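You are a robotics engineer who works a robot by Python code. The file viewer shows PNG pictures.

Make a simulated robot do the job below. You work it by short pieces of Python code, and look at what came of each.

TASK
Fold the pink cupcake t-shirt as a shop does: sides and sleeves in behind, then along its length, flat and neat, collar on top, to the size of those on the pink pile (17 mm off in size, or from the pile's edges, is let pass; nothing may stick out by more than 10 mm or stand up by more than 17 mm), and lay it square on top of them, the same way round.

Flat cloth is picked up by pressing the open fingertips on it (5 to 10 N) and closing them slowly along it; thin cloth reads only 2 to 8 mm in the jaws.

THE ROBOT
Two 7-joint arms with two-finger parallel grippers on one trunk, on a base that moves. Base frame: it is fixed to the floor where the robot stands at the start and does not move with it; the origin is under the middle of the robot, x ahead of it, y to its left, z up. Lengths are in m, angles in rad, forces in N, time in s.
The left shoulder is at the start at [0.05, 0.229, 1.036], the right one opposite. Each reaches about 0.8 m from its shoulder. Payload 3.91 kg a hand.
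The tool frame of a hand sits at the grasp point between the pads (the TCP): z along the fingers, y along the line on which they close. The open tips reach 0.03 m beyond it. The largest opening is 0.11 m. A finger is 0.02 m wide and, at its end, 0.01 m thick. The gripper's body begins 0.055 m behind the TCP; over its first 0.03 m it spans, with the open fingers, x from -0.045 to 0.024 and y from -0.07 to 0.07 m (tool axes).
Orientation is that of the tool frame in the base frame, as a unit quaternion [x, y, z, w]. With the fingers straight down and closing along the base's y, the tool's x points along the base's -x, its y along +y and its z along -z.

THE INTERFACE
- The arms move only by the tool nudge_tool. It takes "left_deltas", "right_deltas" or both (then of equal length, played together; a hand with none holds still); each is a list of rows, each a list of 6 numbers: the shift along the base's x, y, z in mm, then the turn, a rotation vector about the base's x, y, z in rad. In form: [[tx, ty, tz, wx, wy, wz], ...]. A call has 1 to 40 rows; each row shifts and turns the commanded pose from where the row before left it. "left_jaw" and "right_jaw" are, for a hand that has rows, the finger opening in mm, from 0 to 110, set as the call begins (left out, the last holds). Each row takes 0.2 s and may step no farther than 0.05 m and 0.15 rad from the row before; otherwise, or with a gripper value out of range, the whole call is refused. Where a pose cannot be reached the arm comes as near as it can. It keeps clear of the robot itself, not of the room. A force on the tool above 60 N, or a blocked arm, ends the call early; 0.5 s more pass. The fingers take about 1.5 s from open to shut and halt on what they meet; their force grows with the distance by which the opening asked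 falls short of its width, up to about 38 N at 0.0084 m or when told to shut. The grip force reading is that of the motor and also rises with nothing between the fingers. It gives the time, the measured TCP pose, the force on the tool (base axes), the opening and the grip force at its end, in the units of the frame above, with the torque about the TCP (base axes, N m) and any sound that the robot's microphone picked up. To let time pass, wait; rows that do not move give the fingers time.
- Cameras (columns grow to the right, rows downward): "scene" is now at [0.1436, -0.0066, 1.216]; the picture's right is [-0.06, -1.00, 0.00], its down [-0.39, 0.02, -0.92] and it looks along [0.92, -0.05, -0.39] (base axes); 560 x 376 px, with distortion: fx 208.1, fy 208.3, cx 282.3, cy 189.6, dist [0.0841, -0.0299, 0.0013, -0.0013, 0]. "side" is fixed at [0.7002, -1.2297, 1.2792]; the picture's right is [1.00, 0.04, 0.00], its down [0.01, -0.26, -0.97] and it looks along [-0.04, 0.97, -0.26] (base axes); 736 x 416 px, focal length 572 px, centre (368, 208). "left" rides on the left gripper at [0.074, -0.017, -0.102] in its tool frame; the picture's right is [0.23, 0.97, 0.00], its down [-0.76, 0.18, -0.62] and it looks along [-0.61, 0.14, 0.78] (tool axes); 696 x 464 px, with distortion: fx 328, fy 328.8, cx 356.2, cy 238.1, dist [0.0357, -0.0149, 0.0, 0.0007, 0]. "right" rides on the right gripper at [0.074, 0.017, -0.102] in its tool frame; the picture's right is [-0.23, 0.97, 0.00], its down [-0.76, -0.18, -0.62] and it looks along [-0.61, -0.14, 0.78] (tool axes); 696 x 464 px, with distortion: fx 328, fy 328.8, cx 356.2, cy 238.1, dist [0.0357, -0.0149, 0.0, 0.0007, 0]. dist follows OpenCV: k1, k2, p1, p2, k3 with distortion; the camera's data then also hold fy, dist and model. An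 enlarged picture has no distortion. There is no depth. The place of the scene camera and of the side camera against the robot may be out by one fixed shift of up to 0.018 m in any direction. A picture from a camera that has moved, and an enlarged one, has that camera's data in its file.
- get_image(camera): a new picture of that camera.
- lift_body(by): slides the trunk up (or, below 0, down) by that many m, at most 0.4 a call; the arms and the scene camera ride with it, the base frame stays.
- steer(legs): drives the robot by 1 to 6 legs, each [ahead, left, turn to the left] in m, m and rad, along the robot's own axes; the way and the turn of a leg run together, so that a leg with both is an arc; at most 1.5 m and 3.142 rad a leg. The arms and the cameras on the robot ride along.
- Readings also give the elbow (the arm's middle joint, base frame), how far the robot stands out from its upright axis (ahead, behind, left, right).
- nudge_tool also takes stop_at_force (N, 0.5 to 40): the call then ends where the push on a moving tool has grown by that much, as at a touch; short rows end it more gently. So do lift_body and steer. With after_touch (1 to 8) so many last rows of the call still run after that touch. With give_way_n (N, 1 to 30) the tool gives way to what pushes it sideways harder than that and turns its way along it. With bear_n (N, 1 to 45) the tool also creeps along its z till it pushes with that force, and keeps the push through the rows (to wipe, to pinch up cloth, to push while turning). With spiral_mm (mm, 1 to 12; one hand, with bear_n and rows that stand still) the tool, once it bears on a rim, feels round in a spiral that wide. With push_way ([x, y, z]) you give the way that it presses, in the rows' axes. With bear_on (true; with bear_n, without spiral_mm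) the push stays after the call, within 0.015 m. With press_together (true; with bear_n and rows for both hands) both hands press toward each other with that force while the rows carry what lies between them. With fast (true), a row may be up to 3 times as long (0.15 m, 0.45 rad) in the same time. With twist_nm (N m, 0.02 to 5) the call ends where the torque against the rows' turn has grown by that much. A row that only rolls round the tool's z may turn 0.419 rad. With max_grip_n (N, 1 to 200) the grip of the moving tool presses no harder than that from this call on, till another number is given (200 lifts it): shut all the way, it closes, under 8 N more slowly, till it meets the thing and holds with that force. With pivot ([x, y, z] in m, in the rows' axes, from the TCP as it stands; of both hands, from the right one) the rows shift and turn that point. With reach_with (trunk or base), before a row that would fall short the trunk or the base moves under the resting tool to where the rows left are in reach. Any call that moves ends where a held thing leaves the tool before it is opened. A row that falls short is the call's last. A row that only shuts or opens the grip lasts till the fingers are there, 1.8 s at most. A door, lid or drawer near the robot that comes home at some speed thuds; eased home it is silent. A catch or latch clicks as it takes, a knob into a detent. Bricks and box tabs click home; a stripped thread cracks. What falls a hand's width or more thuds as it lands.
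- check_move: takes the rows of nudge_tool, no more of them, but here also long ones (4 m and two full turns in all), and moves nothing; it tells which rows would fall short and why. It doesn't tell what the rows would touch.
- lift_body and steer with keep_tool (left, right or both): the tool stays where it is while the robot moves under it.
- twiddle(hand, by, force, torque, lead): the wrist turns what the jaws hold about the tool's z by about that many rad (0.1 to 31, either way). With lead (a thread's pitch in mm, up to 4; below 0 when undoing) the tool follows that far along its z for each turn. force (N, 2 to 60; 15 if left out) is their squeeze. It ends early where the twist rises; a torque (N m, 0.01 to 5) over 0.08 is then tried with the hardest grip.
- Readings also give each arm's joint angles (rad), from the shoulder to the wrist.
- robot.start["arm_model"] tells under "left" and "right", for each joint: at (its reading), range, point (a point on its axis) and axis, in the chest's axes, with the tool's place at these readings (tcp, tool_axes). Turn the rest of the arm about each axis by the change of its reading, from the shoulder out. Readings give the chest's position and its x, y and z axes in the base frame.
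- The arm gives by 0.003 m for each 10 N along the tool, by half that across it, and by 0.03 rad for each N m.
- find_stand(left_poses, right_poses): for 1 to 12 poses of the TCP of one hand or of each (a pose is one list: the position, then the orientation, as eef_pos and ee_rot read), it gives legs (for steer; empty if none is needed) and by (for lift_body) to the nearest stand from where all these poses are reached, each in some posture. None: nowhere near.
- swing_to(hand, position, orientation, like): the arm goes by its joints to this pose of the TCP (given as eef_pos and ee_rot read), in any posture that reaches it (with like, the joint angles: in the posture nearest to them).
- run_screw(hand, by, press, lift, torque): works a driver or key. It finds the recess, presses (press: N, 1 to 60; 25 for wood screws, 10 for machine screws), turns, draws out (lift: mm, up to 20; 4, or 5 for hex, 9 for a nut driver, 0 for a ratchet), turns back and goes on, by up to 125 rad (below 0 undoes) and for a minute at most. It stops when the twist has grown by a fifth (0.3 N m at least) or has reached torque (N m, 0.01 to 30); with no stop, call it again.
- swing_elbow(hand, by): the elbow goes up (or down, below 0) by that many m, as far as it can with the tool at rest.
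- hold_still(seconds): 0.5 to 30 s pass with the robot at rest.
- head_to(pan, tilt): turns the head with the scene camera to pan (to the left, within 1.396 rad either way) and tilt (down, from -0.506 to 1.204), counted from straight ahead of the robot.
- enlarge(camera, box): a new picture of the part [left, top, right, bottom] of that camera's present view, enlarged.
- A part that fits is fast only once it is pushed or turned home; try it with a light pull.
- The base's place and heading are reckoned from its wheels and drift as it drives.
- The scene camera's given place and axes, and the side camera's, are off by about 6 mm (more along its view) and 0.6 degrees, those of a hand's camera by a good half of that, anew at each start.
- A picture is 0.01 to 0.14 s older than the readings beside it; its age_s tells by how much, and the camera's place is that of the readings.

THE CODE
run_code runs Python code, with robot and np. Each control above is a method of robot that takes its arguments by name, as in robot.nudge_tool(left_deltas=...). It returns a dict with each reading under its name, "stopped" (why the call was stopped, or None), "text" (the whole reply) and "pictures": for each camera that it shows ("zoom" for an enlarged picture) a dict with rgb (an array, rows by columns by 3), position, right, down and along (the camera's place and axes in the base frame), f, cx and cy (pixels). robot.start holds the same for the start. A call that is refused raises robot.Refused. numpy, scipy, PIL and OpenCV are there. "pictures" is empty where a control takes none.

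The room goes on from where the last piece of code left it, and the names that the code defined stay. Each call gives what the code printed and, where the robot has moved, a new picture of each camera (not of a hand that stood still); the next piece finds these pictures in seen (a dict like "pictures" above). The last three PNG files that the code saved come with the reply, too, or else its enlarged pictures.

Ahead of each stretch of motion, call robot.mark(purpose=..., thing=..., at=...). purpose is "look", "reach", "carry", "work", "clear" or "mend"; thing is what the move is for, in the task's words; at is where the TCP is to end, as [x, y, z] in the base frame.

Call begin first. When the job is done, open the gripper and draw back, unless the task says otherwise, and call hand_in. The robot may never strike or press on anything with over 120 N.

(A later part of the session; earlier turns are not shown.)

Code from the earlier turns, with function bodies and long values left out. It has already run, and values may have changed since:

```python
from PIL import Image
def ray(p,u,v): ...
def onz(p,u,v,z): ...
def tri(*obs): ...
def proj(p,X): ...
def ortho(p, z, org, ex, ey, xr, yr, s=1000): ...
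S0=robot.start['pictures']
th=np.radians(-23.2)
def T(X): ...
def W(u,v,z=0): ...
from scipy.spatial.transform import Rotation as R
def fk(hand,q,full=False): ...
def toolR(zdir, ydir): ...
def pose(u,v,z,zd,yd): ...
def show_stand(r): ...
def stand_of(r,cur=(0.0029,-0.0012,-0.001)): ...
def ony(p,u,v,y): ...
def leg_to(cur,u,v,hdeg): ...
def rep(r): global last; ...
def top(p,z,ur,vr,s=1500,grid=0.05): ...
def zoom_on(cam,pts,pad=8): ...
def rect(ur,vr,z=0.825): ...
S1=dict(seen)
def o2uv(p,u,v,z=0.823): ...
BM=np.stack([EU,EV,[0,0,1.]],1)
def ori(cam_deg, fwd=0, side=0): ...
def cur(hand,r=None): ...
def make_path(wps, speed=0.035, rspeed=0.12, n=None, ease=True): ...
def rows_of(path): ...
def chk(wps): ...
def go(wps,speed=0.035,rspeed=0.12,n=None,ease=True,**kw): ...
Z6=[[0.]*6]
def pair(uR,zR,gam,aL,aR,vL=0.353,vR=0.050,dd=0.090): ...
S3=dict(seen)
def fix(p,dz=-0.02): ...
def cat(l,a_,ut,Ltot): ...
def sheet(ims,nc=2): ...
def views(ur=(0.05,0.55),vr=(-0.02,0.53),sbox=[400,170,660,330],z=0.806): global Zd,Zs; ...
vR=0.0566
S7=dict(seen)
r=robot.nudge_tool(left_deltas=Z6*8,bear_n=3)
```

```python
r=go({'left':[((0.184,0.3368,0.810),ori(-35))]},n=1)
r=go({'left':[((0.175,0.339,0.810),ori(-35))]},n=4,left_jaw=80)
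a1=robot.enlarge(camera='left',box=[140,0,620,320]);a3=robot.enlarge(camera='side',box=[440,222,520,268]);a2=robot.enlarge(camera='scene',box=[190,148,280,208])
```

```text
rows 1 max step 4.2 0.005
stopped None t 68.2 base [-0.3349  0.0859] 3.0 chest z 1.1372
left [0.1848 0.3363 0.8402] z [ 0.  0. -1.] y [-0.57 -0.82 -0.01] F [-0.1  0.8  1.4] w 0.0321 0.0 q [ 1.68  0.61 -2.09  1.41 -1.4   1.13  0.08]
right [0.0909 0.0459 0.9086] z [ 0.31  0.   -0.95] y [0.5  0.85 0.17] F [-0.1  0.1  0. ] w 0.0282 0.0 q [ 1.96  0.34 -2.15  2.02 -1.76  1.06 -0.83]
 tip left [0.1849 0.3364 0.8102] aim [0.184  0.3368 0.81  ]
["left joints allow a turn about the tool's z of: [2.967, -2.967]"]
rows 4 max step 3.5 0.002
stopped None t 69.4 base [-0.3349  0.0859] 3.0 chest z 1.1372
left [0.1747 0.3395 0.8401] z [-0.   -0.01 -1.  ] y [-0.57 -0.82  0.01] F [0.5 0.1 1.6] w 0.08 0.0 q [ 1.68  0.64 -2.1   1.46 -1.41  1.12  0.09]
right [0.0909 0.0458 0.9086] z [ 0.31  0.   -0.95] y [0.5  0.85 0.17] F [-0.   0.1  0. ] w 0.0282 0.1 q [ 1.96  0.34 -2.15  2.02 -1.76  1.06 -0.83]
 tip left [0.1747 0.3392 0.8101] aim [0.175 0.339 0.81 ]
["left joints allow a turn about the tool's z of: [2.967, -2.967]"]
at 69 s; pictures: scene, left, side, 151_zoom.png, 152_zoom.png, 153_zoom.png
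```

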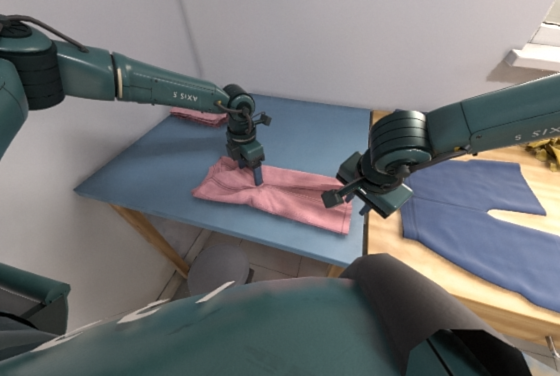

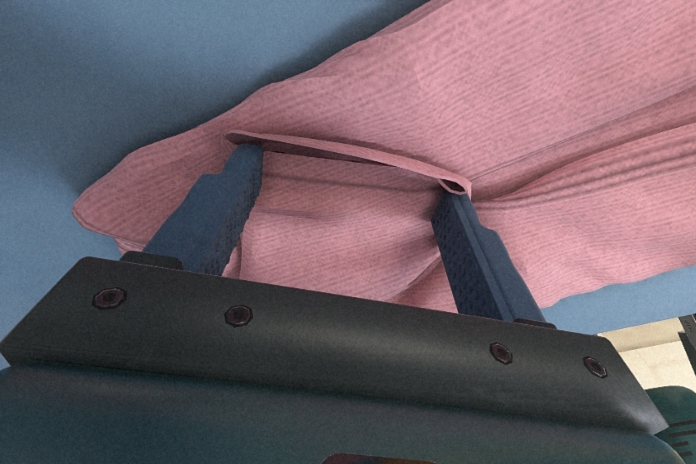

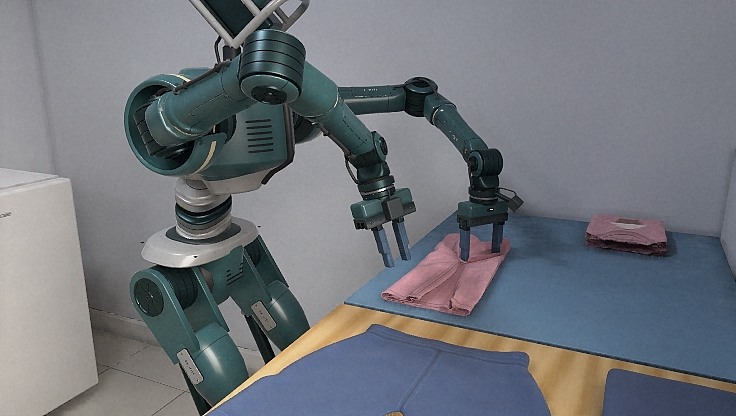

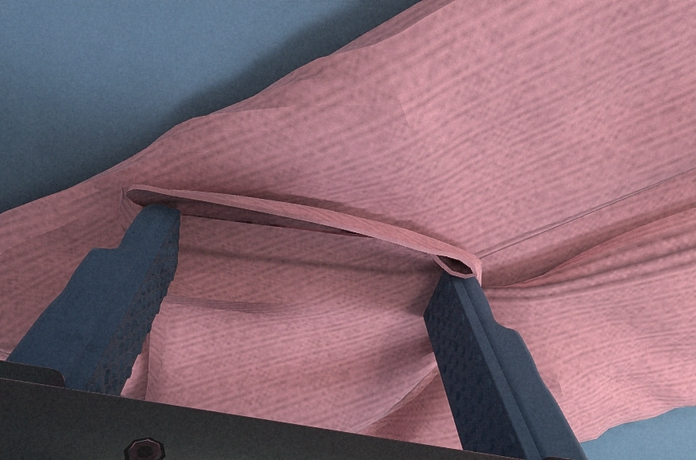

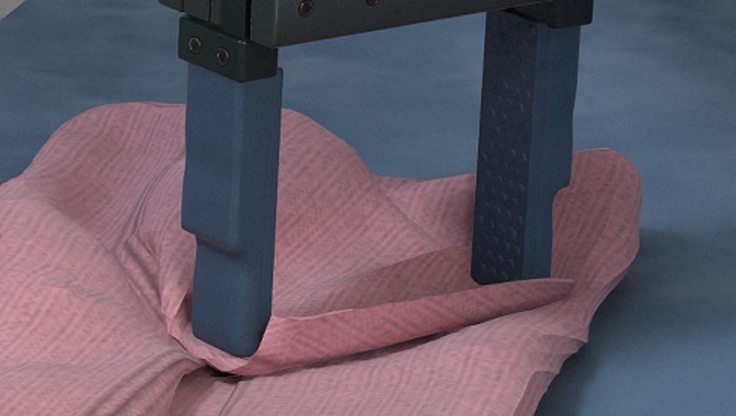

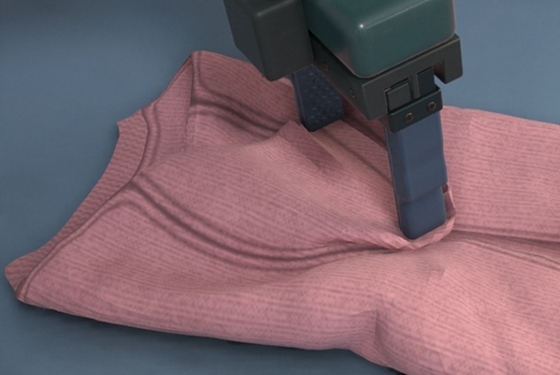

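```python
r=go({'left':[((0.175,0.339,0.845),ori(-35)),((0.185,0.30,0.885),ori(-20))]},speed=0.025)
views(ur=(-0.02,0.35),sbox=[370,215,540,325])
a3=robot.enlarge(camera='side',box=[425,222,520,275])['pictures']['zoom'];Image.fromarray(a3['rgb']).save('t3.png')
```

```text
rows 6 max step 21.9 0.103
stopped None t 71.0 base [-0.3349  0.0859] 3.0 chest z 1.1372
left [0.185  0.2996 0.9144] z [-0.  0. -1.] y [-0.34 -0.94 -0.  ] F [-0.3  0.9  0.3] w 0.0802 0.1 q [ 1.8   0.56 -2.04  1.46 -1.32  1.26  0.41]
right [0.0909 0.0459 0.9086] z [ 0.31  0.   -0.95] y [0.5  0.85 0.17] F [-0.1 -0.1  0. ] w 0.0282 0.1 q [ 1.96  0.34 -2.15  2.02 -1.76  1.06 -0.83]
 tip left [0.1849 0.2997 0.8844] aim [0.185 0.3   0.885]
["left joints allow a turn about the tool's z of: [3.316, -2.793]"]
at 71 s; pictures: scene, left, side, t1.png, t2.png, t3.png
```

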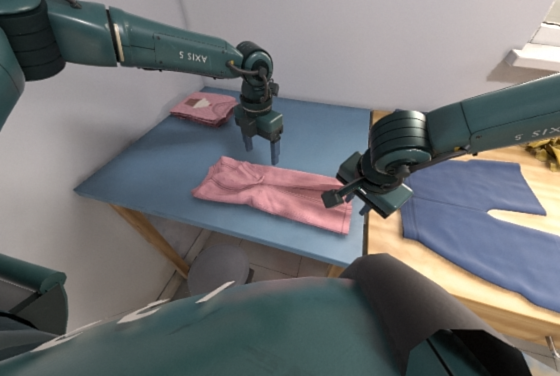

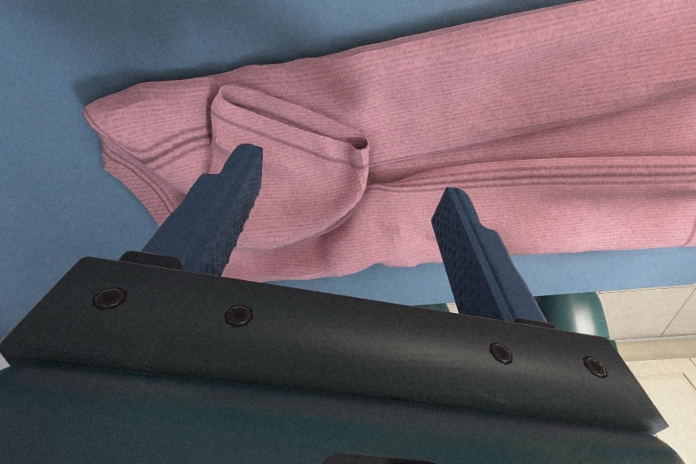

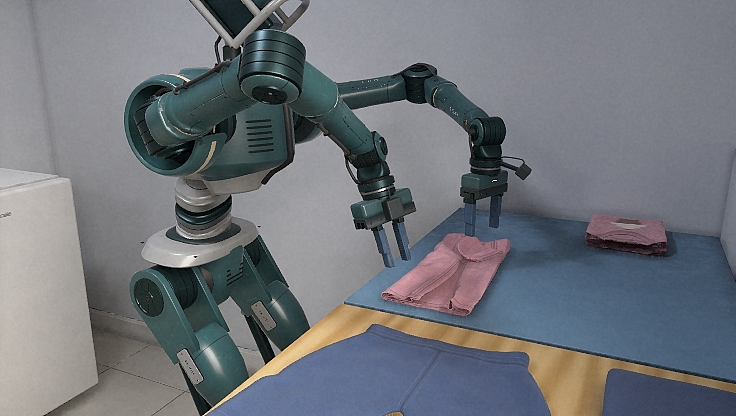

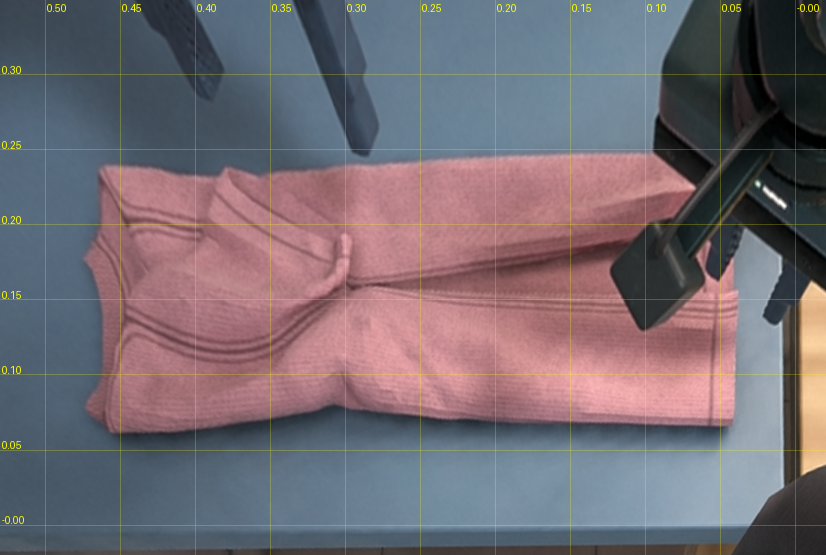

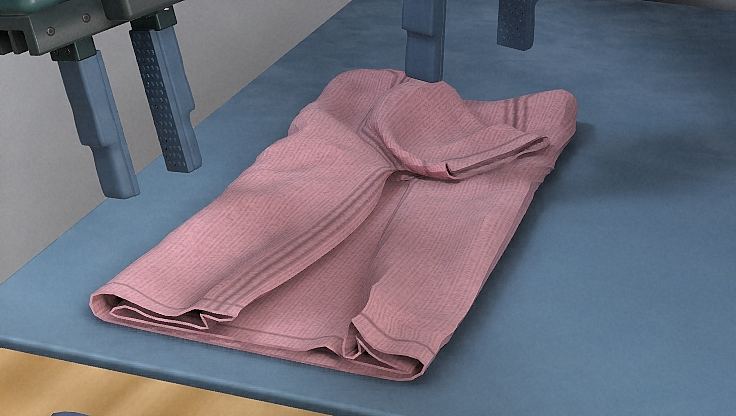

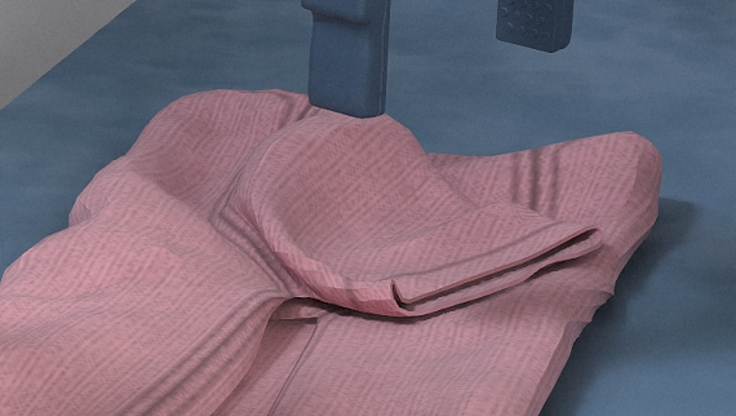

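```python
robot.mark(purpose='work',thing='pink cupcake t-shirt (smooth the near fold flat)',at=list(W(0.09,0.345,0.84)))
r=go({'left':[((0.135,0.338,0.872),ori(-4)),((0.108,0.348,0.845),ori(0)),((0.104,0.348,0.811),ori(0))]},speed=0.025,left_jaw=80)
r=go({'left':[((0.091,0.347,0.808),ori(0))]},n=3)
a3=robot.enlarge(camera='side',box=[425,222,520,275])['pictures']['zoom'];Image.fromarray(a3['rgb']).save('t0.png')
r=go({'left':[((0.092,0.345,0.845),ori(0)),((0.13,0.28,0.885),ori(0))]},speed=0.025)
views(ur=(-0.02,0.35),sbox=[425,222,520,275])
```

```text
rows 8 max step 24.6 0.098
stopped None t 73.2 base [-0.3349  0.0859] 3.0 chest z 1.1358
left [0.1036 0.3485 0.8408] z [ 0.  0. -1.] y [-0.01 -1.   -0.  ] F [0.1 0.7 1.1] w 0.0802 0.2 q [ 1.78  0.8  -2.2   1.79 -1.52  1.08  0.88]
right [0.0909 0.0458 0.9086] z [ 0.31  0.   -0.95] y [0.5  0.85 0.17] F [ 0.   0.  -0.1] w 0.0282 0.2 q [ 1.96  0.35 -2.15  2.02 -1.75  1.06 -0.83]
 tip left [0.1037 0.3485 0.8108] aim [0.104 0.348 0.811]
["left joints allow a turn about the tool's z of: [3.84, -2.094]"]
rows 3 max step 4.3 0.002
stopped None t 74.0 base [-0.3349  0.0859] 3.0 chest z 1.1358
left [0.0912 0.3469 0.8387] z [-0. -0. -1.] y [ 0. -1.  0.] F [0.3 0.7 0.7] w 0.0802 0.1 q [ 1.78  0.82 -2.2   1.84 -1.54  1.07  0.92]
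right [0.0909 0.0459 0.9086] z [ 0.31  0.   -0.95] y [0.5  0.85 0.17] F [-0.2 -0.1 -0.2] w 0.0282 0.0 q [ 1.96  0.35 -2.15  2.02 -1.75  1.06 -0.83]
 tip left [0.0911 0.3468 0.8087] aim [0.091 0.347 0.808]
["left joints allow a turn about the tool's z of: [3.84, -2.094]"]
rows 7 max step 26.8 0.002
stopped None t 75.9 base [-0.3349  0.0859] 3.0 chest z 1.1358
left [0.1298 0.2798 0.9145] z [ 0.  0. -1.] y [ 0. -1. -0.] F [-0.2  0.4  0.4] w 0.0802 0.1 q [ 1.86  0.63 -2.06  1.73 -1.38  1.23  0.96]
right [0.091  0.0459 0.9085] z [ 0.31  0.   -0.95] y [0.5  0.85 0.17] F [ 0.  -0.1 -0.1] w 0.0282 0.2 q [ 1.96  0.35 -2.15  2.02 -1.75  1.06 -0.83]
 tip left [0.1299 0.2799 0.8845] aim [0.13  0.28  0.885]
["left joints allow a turn about the tool's z of: [3.84, -2.094]"]
at 76 s; pictures: scene, left, side, t0.png, t1.png, t2.png
```

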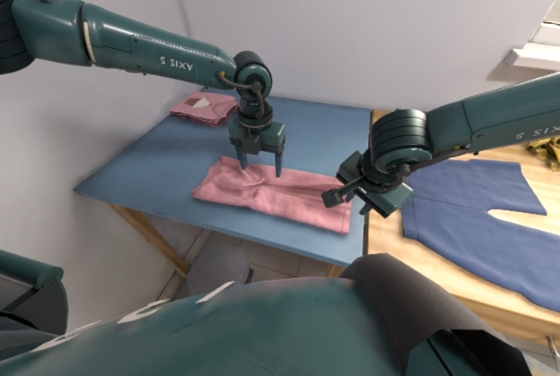

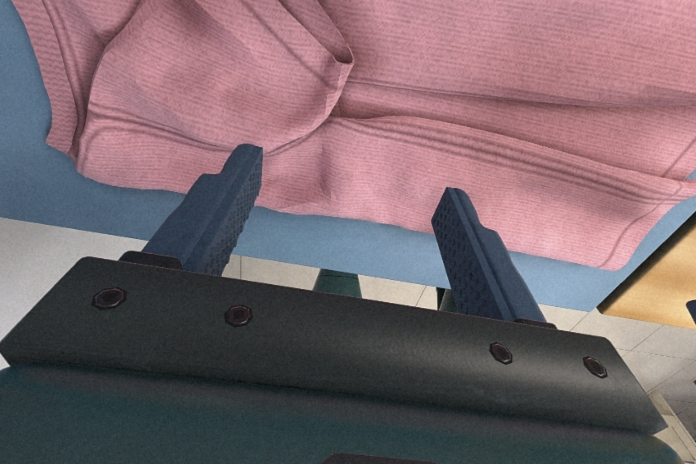

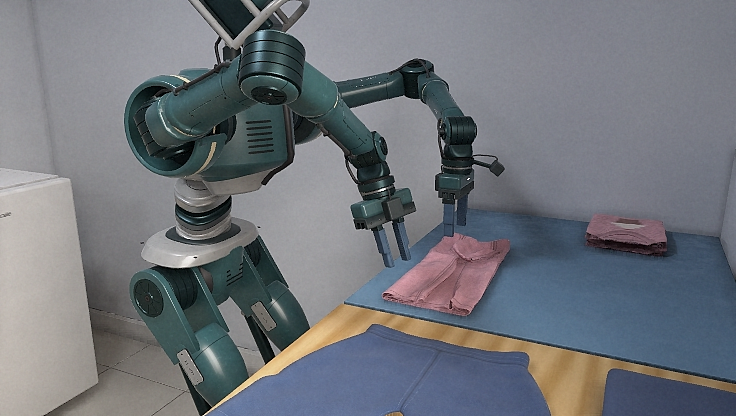

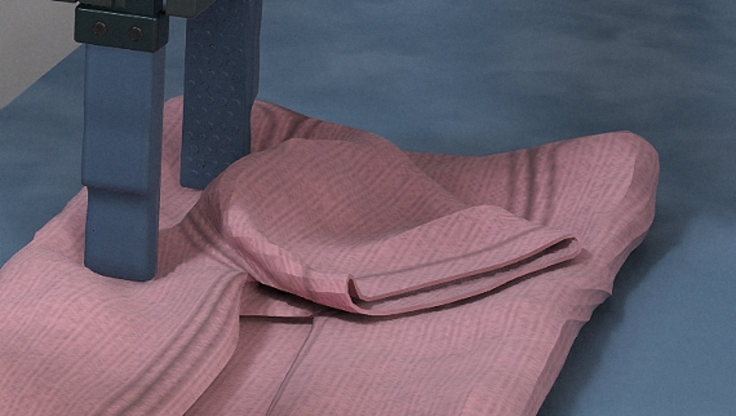

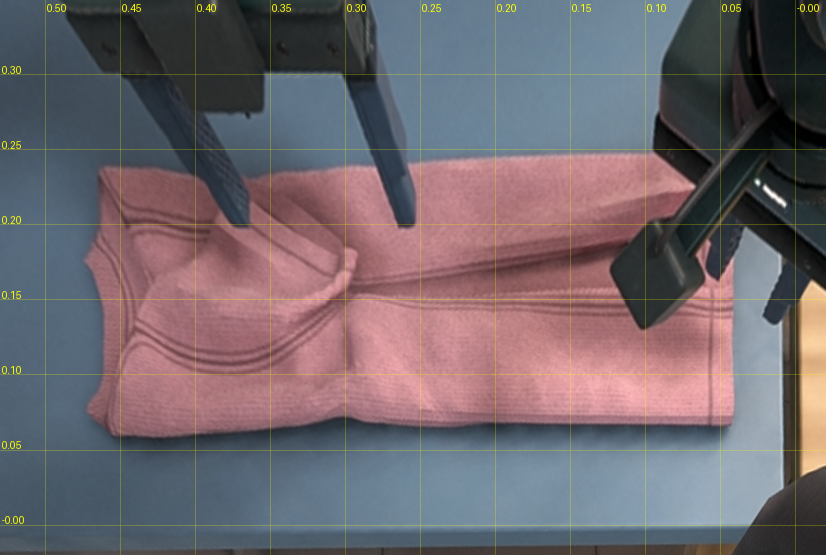

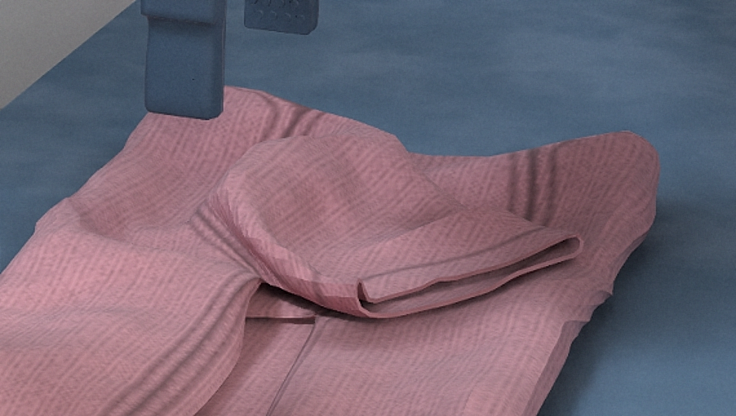

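```python
def ori2(cam_deg,fwd=0,side=0,yaw=0):
    c=np.radians(cam_deg);x=np.array([np.cos(c),np.sin(c),0]);z=np.array([0,0,-1.]);M=np.stack([x,np.cross(z,x),z],1)
    Q=R.from_rotvec([0,0,np.radians(yaw)])*R.from_rotvec([np.radians(side),0,0])*R.from_rotvec([0,-np.radians(fwd),0])
    return R.from_matrix(BM@Q.as_matrix()@M)
for fR,sR in [(25,18),(30,18),(30,24)]:
    arc=[(0.045,0.045,0),(0.045,0.002,0),(0.085,0.065,0),(0.16,0.135,0),(0.245,0.178,0),(0.32,0.14,0.3),(0.385,0.08,0.65),(0.438,0.025,1),(0.465,0.03,1.3)]
    Lw=[cur('left')]+[((0.218-0.009*v/0.44,v,0.803+h_),ori2(0,0)) for v,h_,k in arc]
    Rw=[cur('right')]+[((0.100-0.009*v/0.44,v,0.805+h_),ori2(180,fR,sR*k)) for v,h_,k in arc]
    print(fR,sR);c_=chk({'left':Lw,'right':Rw})
```

```text
25 18
right hand would fall short: row 7, 8, 9 (row 7: joint 2 at its end (1 is at the shoulder); short by 0.055 m and 0.07 rad; no clear posture reaches the last pose from here; it does with the base 0.071 m ahead and 0.071 to the left; it does with the tool turned by [0.401, -0.262, 0.209] rad about the base axes; with reach_with the robot looks for a place from which the rows are in reach)
30 18
right hand would fall short: row 7, 8, 9 (row 7: joint 2 at its end (1 is at the shoulder); short by 0.058 m and 0.07 rad; no clear posture reaches the last pose from here; it does with the base 0.0 m ahead and 0.1 to the left; with reach_with the robot looks for a place from which the rows are in reach)
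30 24
right hand would fall short: row 7, 8, 9 (row 7: joint 2 at its end (1 is at the shoulder); short by 0.038 m and 0.07 rad; no clear posture reaches the last pose from here; it does with the base 0.071 m ahead and 0.071 to the left; it does with the tool turned by [0.367, -0.297, 0.227] rad about the base axes; with reach_with the robot looks for a place from which the rows are in reach)
at 76 s; pictures: scene, side
```

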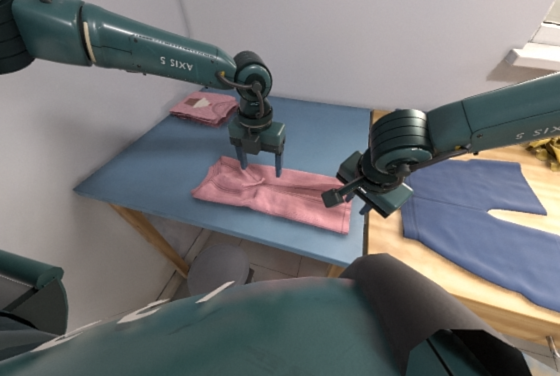

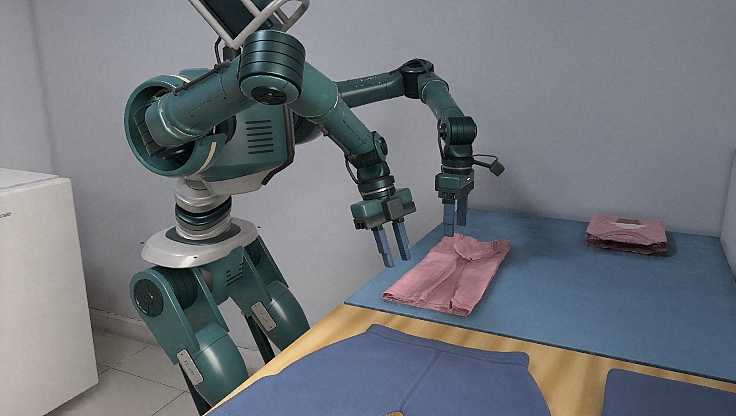

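```python
def stand_now():
    x,y,h=last['robot x, y, heading'];c=last['chest position'];t=T([c[0],c[1],0]);return (t[0],t[1],np.degrees(h-th))
def remap(p,st,dz=0):
    s0=stand_now();d=np.radians(s0[2]-st[2]);Q=R.from_rotvec([0,0,d])
    q=Q.apply(np.array(p[0])-[st[0],st[1],0])+[s0[0],s0[1],-dz];return (q,Q*p[1])
def chk_at(st,wps,dz=0):
    return chk({h_:[cur(h_)]+[remap(p,st,dz) for p in w] for h_,w in wps.items()})
print(stand_now())
arc=[(0.045,0.045,0),(0.045,0.002,0),(0.085,0.065,0),(0.16,0.135,0),(0.245,0.178,0),(0.32,0.14,0.3),(0.385,0.08,0.65),(0.438,0.025,1),(0.468,0.03,1.3)]
for st in [(-0.333,0.20,3),(-0.333,0.24,3),(-0.32,0.18,15),(-0.31,0.15,22)]:
  for fR,sR,fL in [(25,8,12),(20,0,12)]:
    Lw=[((0.218-0.009*v/0.44,v,0.803+h_),ori2(0,fL)) for v,h_,k in arc]
    Rw=[((0.100-0.009*v/0.44,v,0.805+h_),ori2(180,fR,sR*k)) for v,h_,k in arc]
    print(st,fR,sR,fL,end=': ');c_=chk_at(st,{'left':Lw,'right':Rw})
```

```text
(np.float64(-0.33270636298750883), np.float64(0.08631266435248079), np.float64(2.974589831881942))
(-0.333, 0.2, 3) 25 8 12: left hand would fall short: row 1, 2, 3 (row 1: joint 2 at its end (1 is at the shoulder); short by 0.023 m and 0.017 rad; another posture of the arm reaches the last pose; with reach_with the robot looks for a place from which the rows are in reach)
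right hand would fall short: row 9 (row 9: joint 2 at its end (1 is at the shoulder); short by 0.004 m and 0.0 rad; no clear posture reaches the last pose from here; it does with the base 0.071 m ahead and 0.071 to the left; it does with the tool turned by [0.227, 0.087, 0.105] rad about the base axes; with reach_with the robot looks for a place from which the rows are in reach)
(-0.333, 0.2, 3) 20 0 12: left hand would fall short: row 1, 2, 3 (row 1: joint 2 at its end (1 is at the shoulder); short by 0.023 m and 0.017 rad; another posture of the arm reaches the last pose; with reach_with the robot looks for a place from which the rows are in reach)
right hand would fall short: row 8, 9 (row 8: joint 2 at its end (1 is at the shoulder); short by 0.013 m and 0.0 rad; no clear posture reaches the last pose from here; it does with the base 0.071 m ahead and 0.071 to the left; it does with the tool turned by [0.227, -0.105, 0.087] rad about the base axes; with reach_with the robot looks for a place from which the rows are in reach)
(-0.333, 0.24, 3) 25 8 12: left hand would fall short: row 1, 2, 3 (row 1: joint 2 at its end (1 is at the shoulder); short by 0.061 m and 0.017 rad; another posture of the arm reaches the last pose; with reach_with the robot looks for a place from which the rows are in reach)
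(-0.333, 0.24, 3) 20 0 12: left hand would fall short: row 1, 2, 3 (row 1: joint 2 at its end (1 is at the shoulder); short by 0.061 m and 0.017 rad; another posture of the arm reaches the last pose; with reach_with the robot looks for a place from which the rows are in reach)
(-0.32, 0.18, 15) 25 8 12: left hand would fall short: row 1, 2, 3, 4 (row 1: joint 2 at its end (1 is at the shoulder); short by 0.074 m and 0.052 rad; another posture of the arm reaches the last pose; with reach_with the robot looks for a place from which the rows are in reach)
(-0.32, 0.18, 15) 20 0 12: left hand would fall short: row 1, 2, 3, 4 (row 1: joint 2 at its end (1 is at the shoulder); short by 0.074 m and 0.052 rad; another posture of the arm reaches the last pose; with reach_with the robot looks for a place from which the rows are in reach)
(-0.31, 0.15, 22) 25 8 12: left hand would fall short: row 1, 2, 3, 4 (row 1: joint 2 at its end (1 is at the shoulder); short by 0.086 m and 0.07 rad; another posture of the arm reaches the last pose; with reach_with the robot looks for a place from which the rows are in reach)
right hand would fall short: row 1 (row 1: joint 4 at its end (1 is at the shoulder); short by 0.01 m and 0.017 rad; the last pose is in reach with the trunk moved by -0.05 m; with reach_with the robot looks for a place from which the rows are in reach)
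(-0.31, 0.15, 22) 20 0 12: left hand would fall short: row 1, 2, 3, 4 (row 1: joint 2 at its end (1 is at the shoulder); short by 0.086 m and 0.07 rad; another posture of the arm reaches the last pose; with reach_with the robot looks for a place from which the rows are in reach)
at 76 s; pictures: scene, side
```

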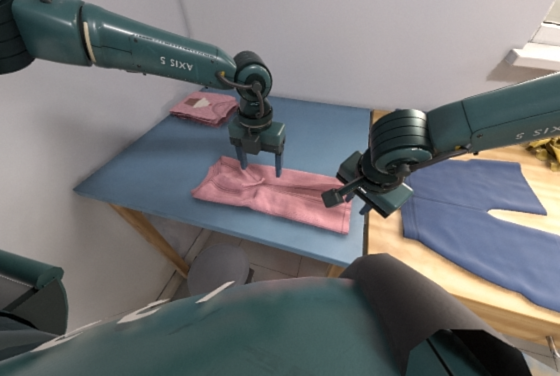

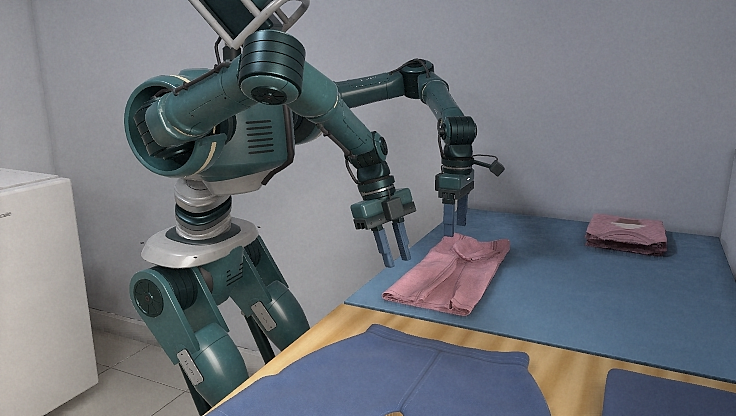

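```python
x,res=tri((S7['right'],236,117),(S3['right'],237,79));print('knee disc (inner side, right leg)',T(x),res)
x,res=tri((S7['right'],243,180),(S3['right'],243,124));print('knee outer side',T(x),res)
x,res=tri((S7['right'],276,135),(S3['right'],256,92));print('knee front',T(x),res)
x,res=tri((fix(S0['scene']),224,309),(S0['left'],333,143));print('bin top',T(x),res)
ang=np.linspace(0,2*np.pi,40)
ims=[]
for p in (S0['left'],S0['right'],S3['left'],fix(S0['scene']),fix(S1['scene'])):
    ims.append(top(p,0.42,(-0.2,0.2),(0.25,0.65),1000,0.05))
sheet(ims,3).save('t1.png')
a1=[(0.045,0.045),(0.045,0.002),(0.085,0.065),(0.18,0.15)]
Lw=[((0.218,v,0.803+h_),ori2(0,0)) for v,h_ in a1];Rw=[((0.100,v,0.805+h_),ori2(180,22)) for v,h_ in a1]
c_=chk_at(stand_now(),{'left':Lw,'right':Rw})
a2=[(0.33,0.15),(0.385,0.08),(0.438,0.025),(0.47,0.03)]
Lw=[((0.21,v,0.803+h_),ori2(0,0)) for v,h_ in a2];Rw=[((0.092,v,0.805+h_),ori2(180,22)) for v,h_ in a2]
c_=chk_at((-0.333,0.236,3),{'left':Lw,'right':Rw})
```

```text
knee disc (inner side, right leg) [-0.1513  0.0041  0.4853] [np.float64(0.0037821636154477625), np.float64(0.003782163615447775)]
knee outer side [-0.1774 -0.0873  0.5042] [np.float64(0.0035074569732179662), np.float64(0.0035074569732179367)]
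knee front [-0.1292 -0.0512  0.4156] [np.float64(0.0031887498575693474), np.float64(0.0031887498575693543)]
bin top [-0.0058  0.4448  0.3941] [np.float64(0.005268011104354696), np.float64(0.005268011104354645)]
every row is in reach
right hand would fall short: row 4 (row 4: joint 2 at its end (1 is at the shoulder); short by 0.006 m and 0.0 rad; no clear posture reaches the last pose from here; it does with the base 0.071 m ahead and 0.071 to the left; it does with the tool turned by [0.227, 0.105, 0.07] rad about the base axes; with reach_with the robot looks for a place from which the rows are in reach)
at 76 s; pictures: scene, side, t1.png
```

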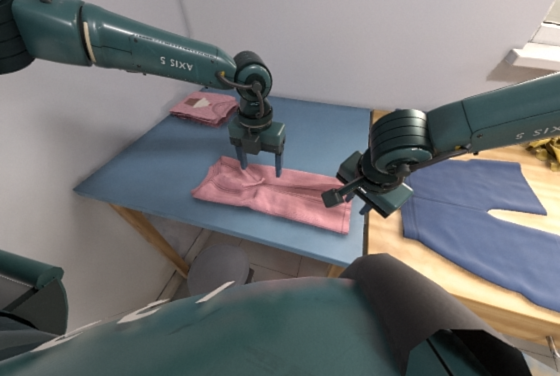

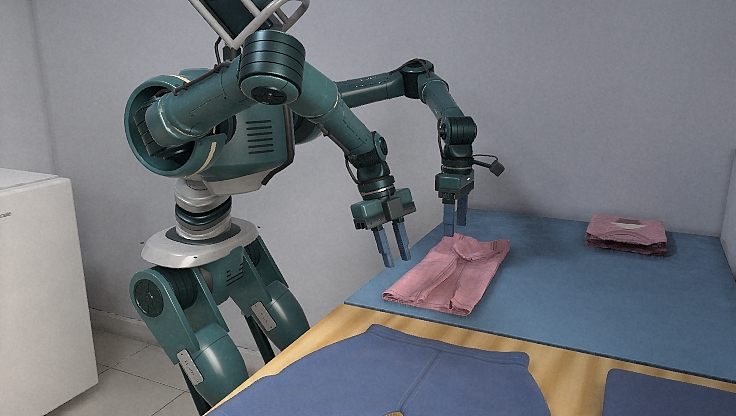

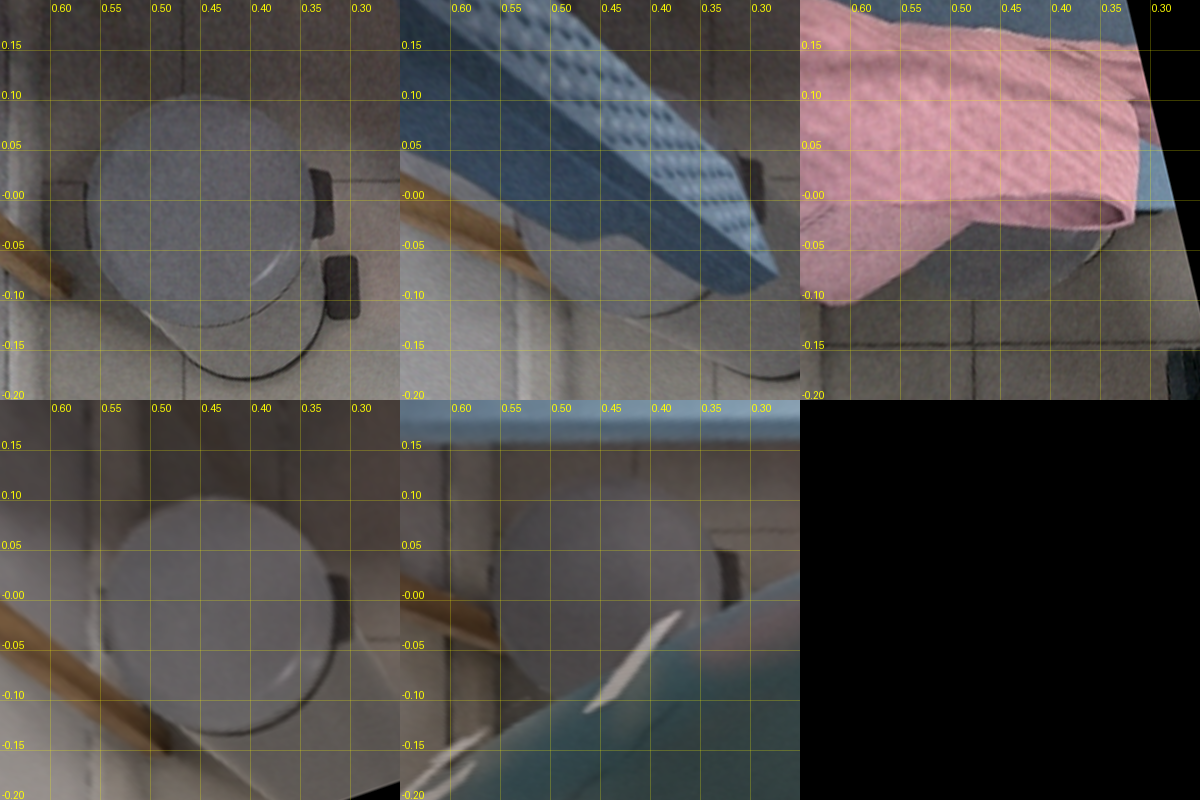

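```python
robot.mark(purpose='reach',thing='pink cupcake t-shirt (hem corners of the strip)',at=list(W(0.218,0.045,0.84)))
r=go({'left':[((0.205,0.14,0.875),ori2(0,0)),((0.220,0.045,0.845),ori2(0,0))],'right':[((0.095,0.045,0.865),ori2(170,21)),((0.098,0.045,0.847),ori2(180,22))]},speed=0.03,left_jaw=30,right_jaw=30)
a3=robot.enlarge(camera='side',box=[370,260,490,328])
```

```text
rows 11 max step 29.7 0.069
stopped None t 79.2 base [-0.3349  0.0859] 3.0 chest z 1.1363
left [0.2212 0.0449 0.8762] z [-0. -0. -1.] y [-0.01 -1.    0.  ] F [-0.1  0.6  0.2] w 0.0298 0.1 q [ 1.57 -0.22 -1.93  0.68 -1.29  1.34  0.82]
right [0.0867 0.0444 0.8742] z [ 0.37 -0.   -0.93] y [-0.  1. -0.] F [ 0.  -0.1  0. ] w 0.0312 0.1 q [ 1.94  0.27 -2.26  2.05 -1.94  0.99 -1.2 ]
 tip left [0.2212 0.0449 0.8462] aim [0.22  0.045 0.845]
 tip right [0.098  0.0443 0.8464] aim [0.098 0.045 0.847]
["left joints allow a turn about the tool's z of: [3.84, -2.269]", "right joints allow a turn about the tool's z of: [5.061, -1.92]"]
at 79 s; pictures: scene, right, left, side, 186_zoom.png
```

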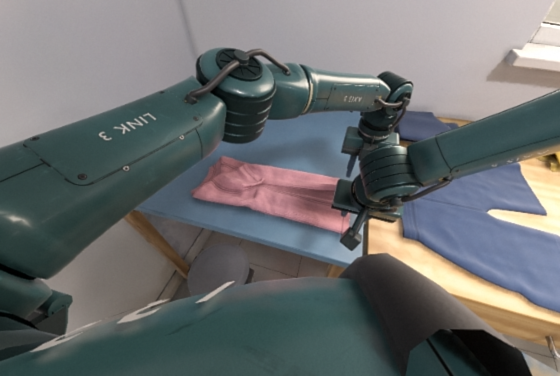

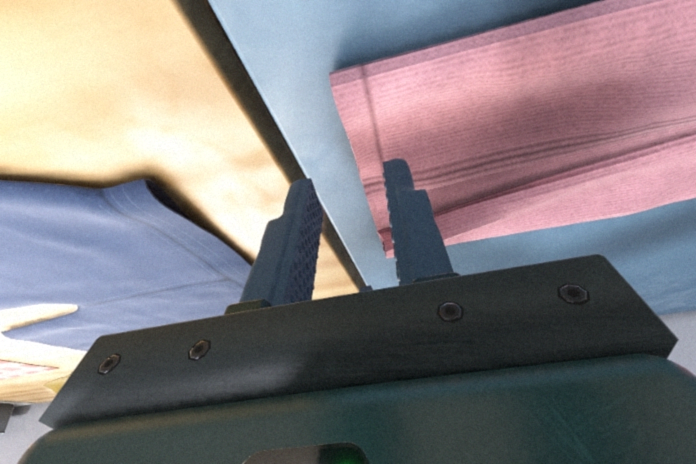

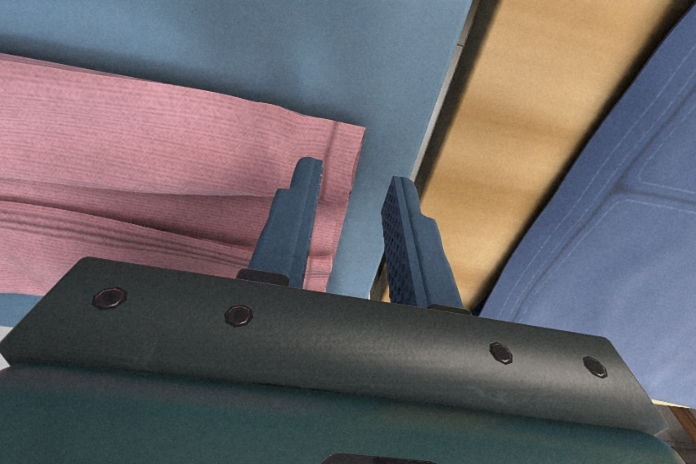

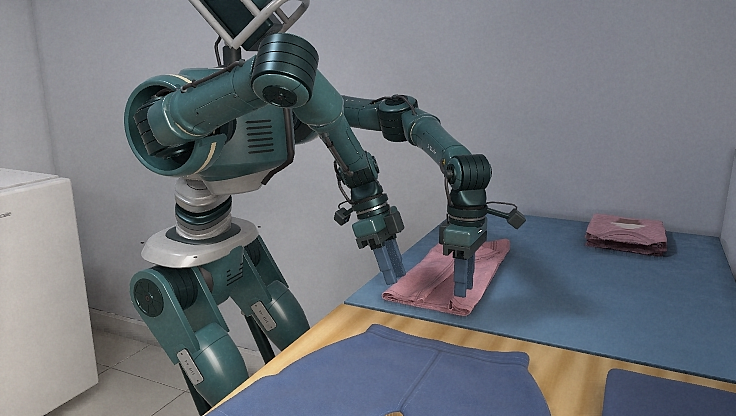

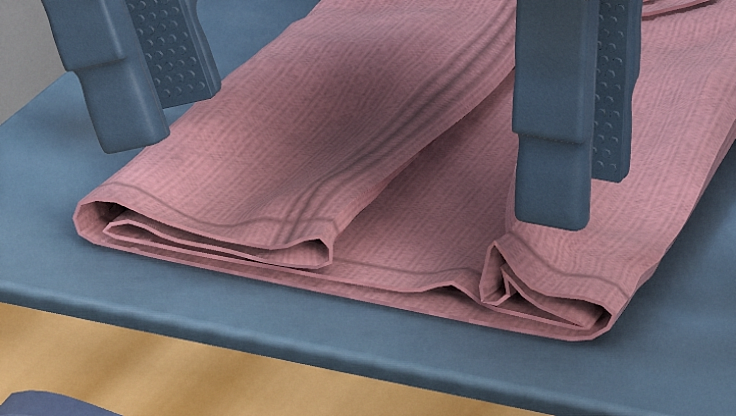

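```python
S10=dict(seen)
sheet([top(S10['left'],0.81,(0.04,0.28),(-0.01,0.16),3000,0.02),top(S10['right'],0.81,(0.04,0.28),(-0.01,0.16),3000,0.02)]).save('t1.png')
print(T(onz(S10['left'],365,128,0.81)),T(onz(S10['left'],333,250,0.81)),T(onz(S10['right'],331,73,0.81)),T(onz(S10['right'],365,190,0.81)))
```

```text
[0.2366 0.044  0.81  ] [0.1518 0.0454 0.81  ] [0.0637 0.044  0.81  ] [0.145  0.0432 0.81  ]
at 79 s; pictures: t1.png
```

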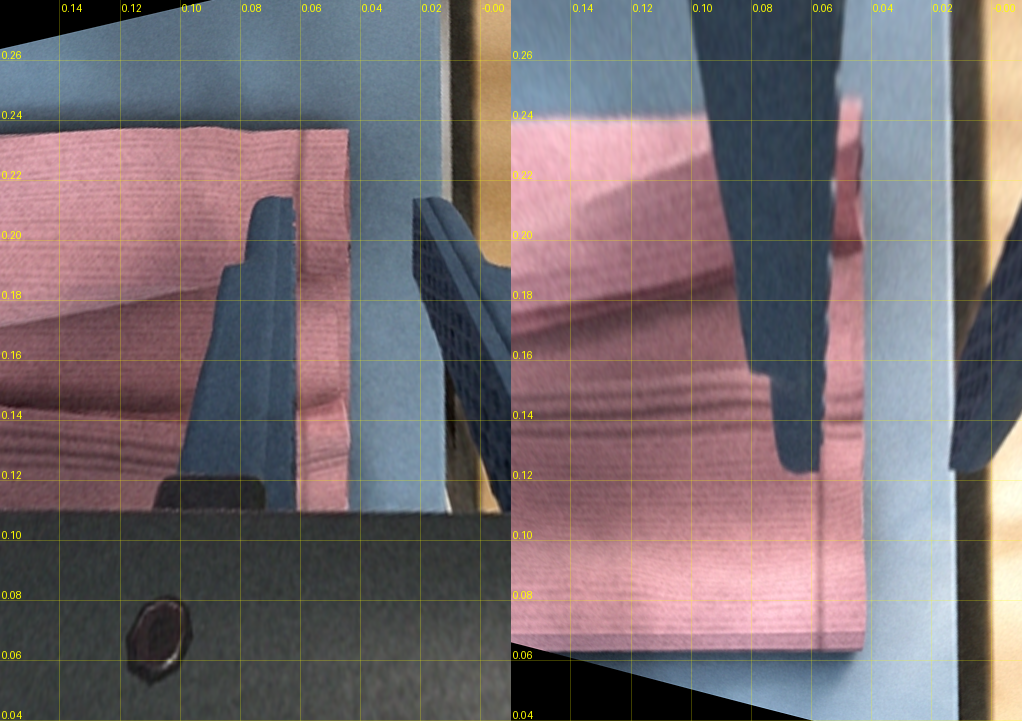

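```python
r=go({'left':[((0.215,0.0505,0.811),ori2(0,0))],'right':[((0.102,0.0505,0.813),ori2(180,22))]},n=5)
r=robot.nudge_tool(left_deltas=Z6*6,right_deltas=Z6*6,bear_n=7,push_way=[0,0,-1]);rep(r);print(cur('left')[0],cur('right')[0])
zl=robot.enlarge(camera='left',box=[250,90,460,230]);zr=robot.enlarge(camera='right',box=[250,90,460,230]);a3=robot.enlarge(camera='side',box=[370,260,490,328])
```

```text
rows 5 max step 11.7 0.003
stopped None t 80.5 base [-0.3349  0.0859] 3.0 chest z 1.1366
left [0.2147 0.0506 0.8404] z [-0. -0. -1.] y [ 0. -1.  0.] F [0.2 0.6 0.6] w 0.0298 0.1 q [ 1.51 -0.2  -1.96  0.72 -1.31  1.28  0.84]
right [0.0911 0.0509 0.8413] z [ 0.38 -0.   -0.93] y [-0.  1. -0.] F [-0.  -0.2  0. ] w 0.0312 0.1 q [ 1.82  0.26 -2.24  1.98 -2.03  1.02 -1.19]
 tip left [0.2147 0.0506 0.8104] aim [0.215  0.0505 0.811 ]
 tip right [0.1024 0.0508 0.8135] aim [0.102  0.0505 0.813 ]
["left joints allow a turn about the tool's z of: [3.84, -2.094]", "right joints allow a turn about the tool's z of: [5.061, -1.92]"]
stopped None t 82.0 base [-0.3349  0.0859] 3.0 chest z 1.1369
left [0.2144 0.0504 0.8348] z [-0.  0. -1.] y [ 0. -1. -0.] F [0.  0.4 6.5] w 0.0298 0.0 q [ 1.5  -0.21 -1.97  0.7  -1.32  1.28  0.84]
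right [0.0906 0.051  0.8339] z [ 0.38  0.   -0.93] y [-0.  1.  0.] F [-0.4 -1.7  7.2] w 0.031 0.1 q [ 1.8   0.26 -2.25  1.97 -2.06  1.02 -1.18]
[0.2143 0.0505 0.8048] [0.102  0.0511 0.8061]
at 82 s; pictures: scene, right, left, side, 190_zoom.png, 191_zoom.png, 192_zoom.png
```

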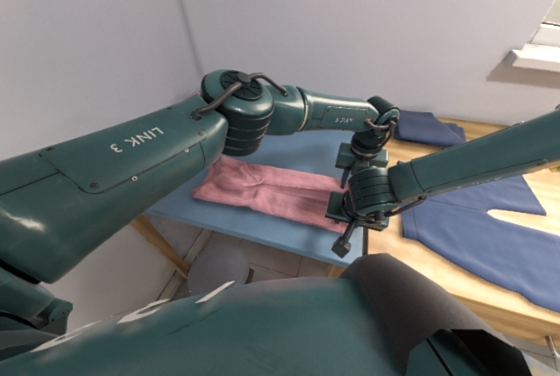

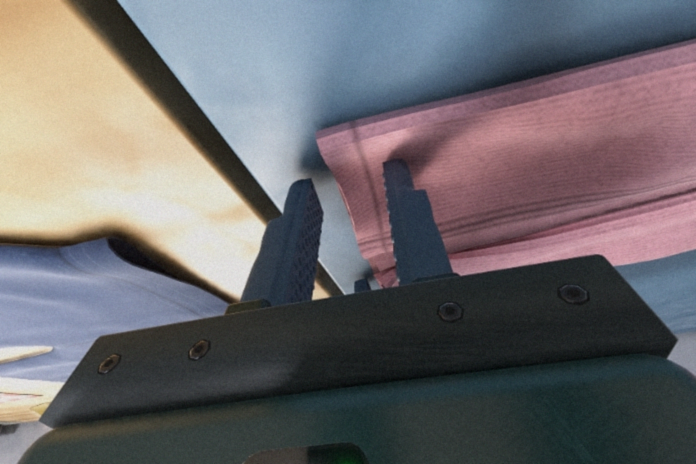

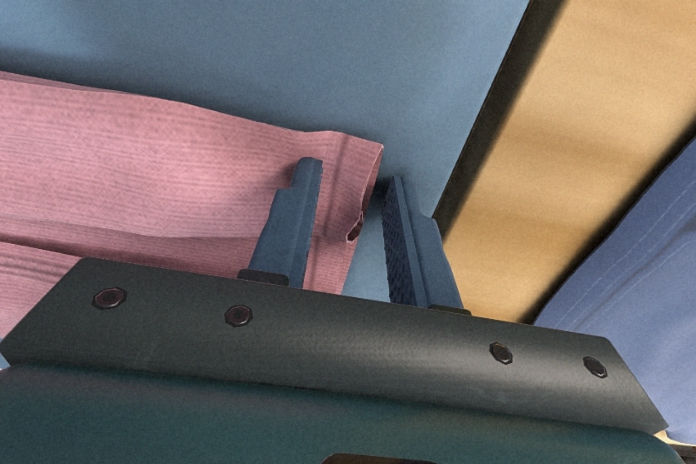

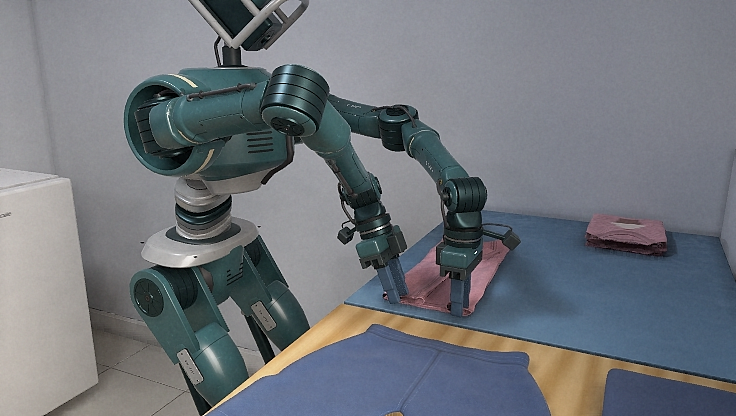

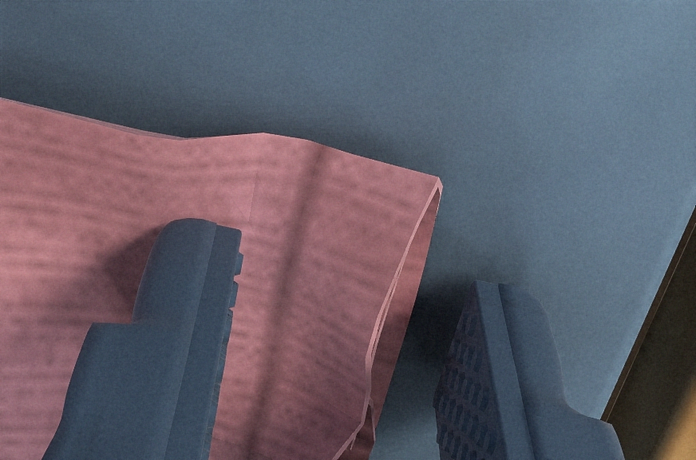

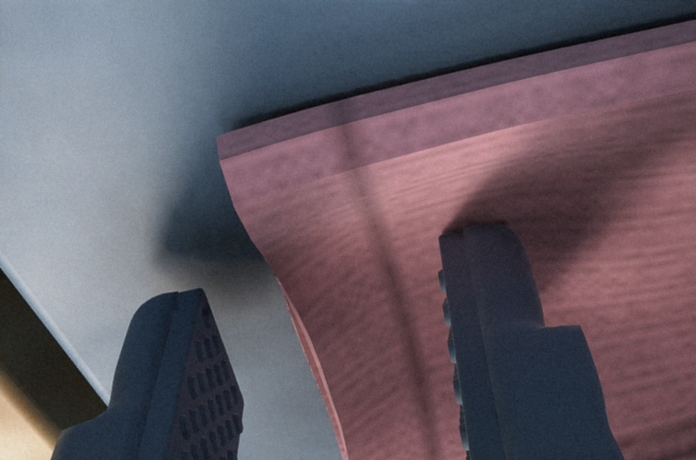

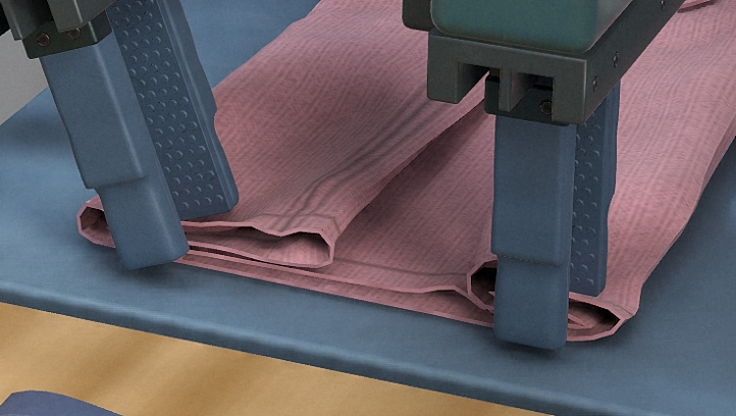

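```python
robot.mark(purpose='work',thing='pink cupcake t-shirt (pinch the hem corners)',at=list(last['left_eef_pos']))
r=go({'left':[((0.2143,0.0505,0.8030),ori2(0,0,6))],'right':[((0.102,0.0511,0.8043),ori2(180,22,6))]},n=2,bear_n=7,push_way=[0,0,-1])
r=robot.nudge_tool(left_deltas=Z6,right_deltas=Z6,bear_n=7,push_way=[0,0,-1],left_jaw=17,right_jaw=17);rep(r)
r=robot.nudge_tool(left_deltas=Z6*2,right_deltas=Z6*2,bear_n=7,push_way=[0,0,-1],left_jaw=0,right_jaw=0);rep(r);print(cur('left')[0],cur('right')[0])
zl=robot.enlarge(camera='left',box=[270,100,440,215]);zr=robot.enlarge(camera='right',box=[270,100,440,215]);a3=robot.enlarge(camera='side',box=[370,260,490,328])
```

```text
rows 2 max step 1.8 0.052
stopped None t 82.8 base [-0.3349  0.0859] 3.0 chest z 1.1368
left [0.2142 0.0473 0.833 ] z [-0.    0.1  -0.99] y [-0.   -0.99 -0.1 ] F [-0.   0.3  5.2] w 0.0299 0.4 q [ 1.48 -0.31 -2.01  0.56 -1.34  1.36  0.81]
right [0.091  0.0481 0.8325] z [ 0.38  0.09 -0.92] y [0.  1.  0.1] F [-0.3 -2.1  7.8] w 0.0314 0.4 q [ 1.78  0.33 -2.25  2.01 -2.14  0.95 -1.14]
 tip left [0.2142 0.0504 0.8032] aim [0.2143 0.0505 0.803 ]
 tip right [0.1023 0.0509 0.8049] aim [0.102  0.0511 0.8043]
["left joints allow a turn about the tool's z of: [3.84, -2.094]", "right joints allow a turn about the tool's z of: [5.061, -2.094]"]
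stopped None t 83.6 base [-0.3349  0.0859] 3.0 chest z 1.1368
left [0.2152 0.0483 0.8336] z [ 0.    0.11 -0.99] y [-0.   -0.99 -0.11] F [-1.   1.6  6.1] w 0.0174 2.2 q [ 1.48 -0.31 -2.01  0.55 -1.34  1.36  0.81]
right [0.0904 0.0492 0.8324] z [ 0.38  0.1  -0.92] y [-0.    0.99  0.11] F [0.8 0.9 5.7] w 0.0152 2.0 q [ 1.78  0.34 -2.25  2.01 -2.15  0.94 -1.14]
stopped None t 89.0 base [-0.3349  0.0859] 3.0 chest z 1.1368
left [0.215  0.0483 0.8349] z [ 0.    0.1  -0.99] y [ 0.   -0.99 -0.1 ] F [-0.4  0.8  7.5] w 0.0052 7.3 q [ 1.48 -0.31 -2.    0.56 -1.34  1.36  0.81]
right [0.0904 0.0494 0.8339] z [ 0.38  0.09 -0.92] y [0.01 0.99 0.1 ] F [-0.1 -0.   5.9] w 0.0056 3.9 q [ 1.78  0.33 -2.25  2.01 -2.13  0.95 -1.14]
[0.215  0.0514 0.8051] [0.1017 0.0522 0.8062]
at 89 s; pictures: scene, right, left, side, 197_zoom.png, 198_zoom.png, 199_zoom.png
```

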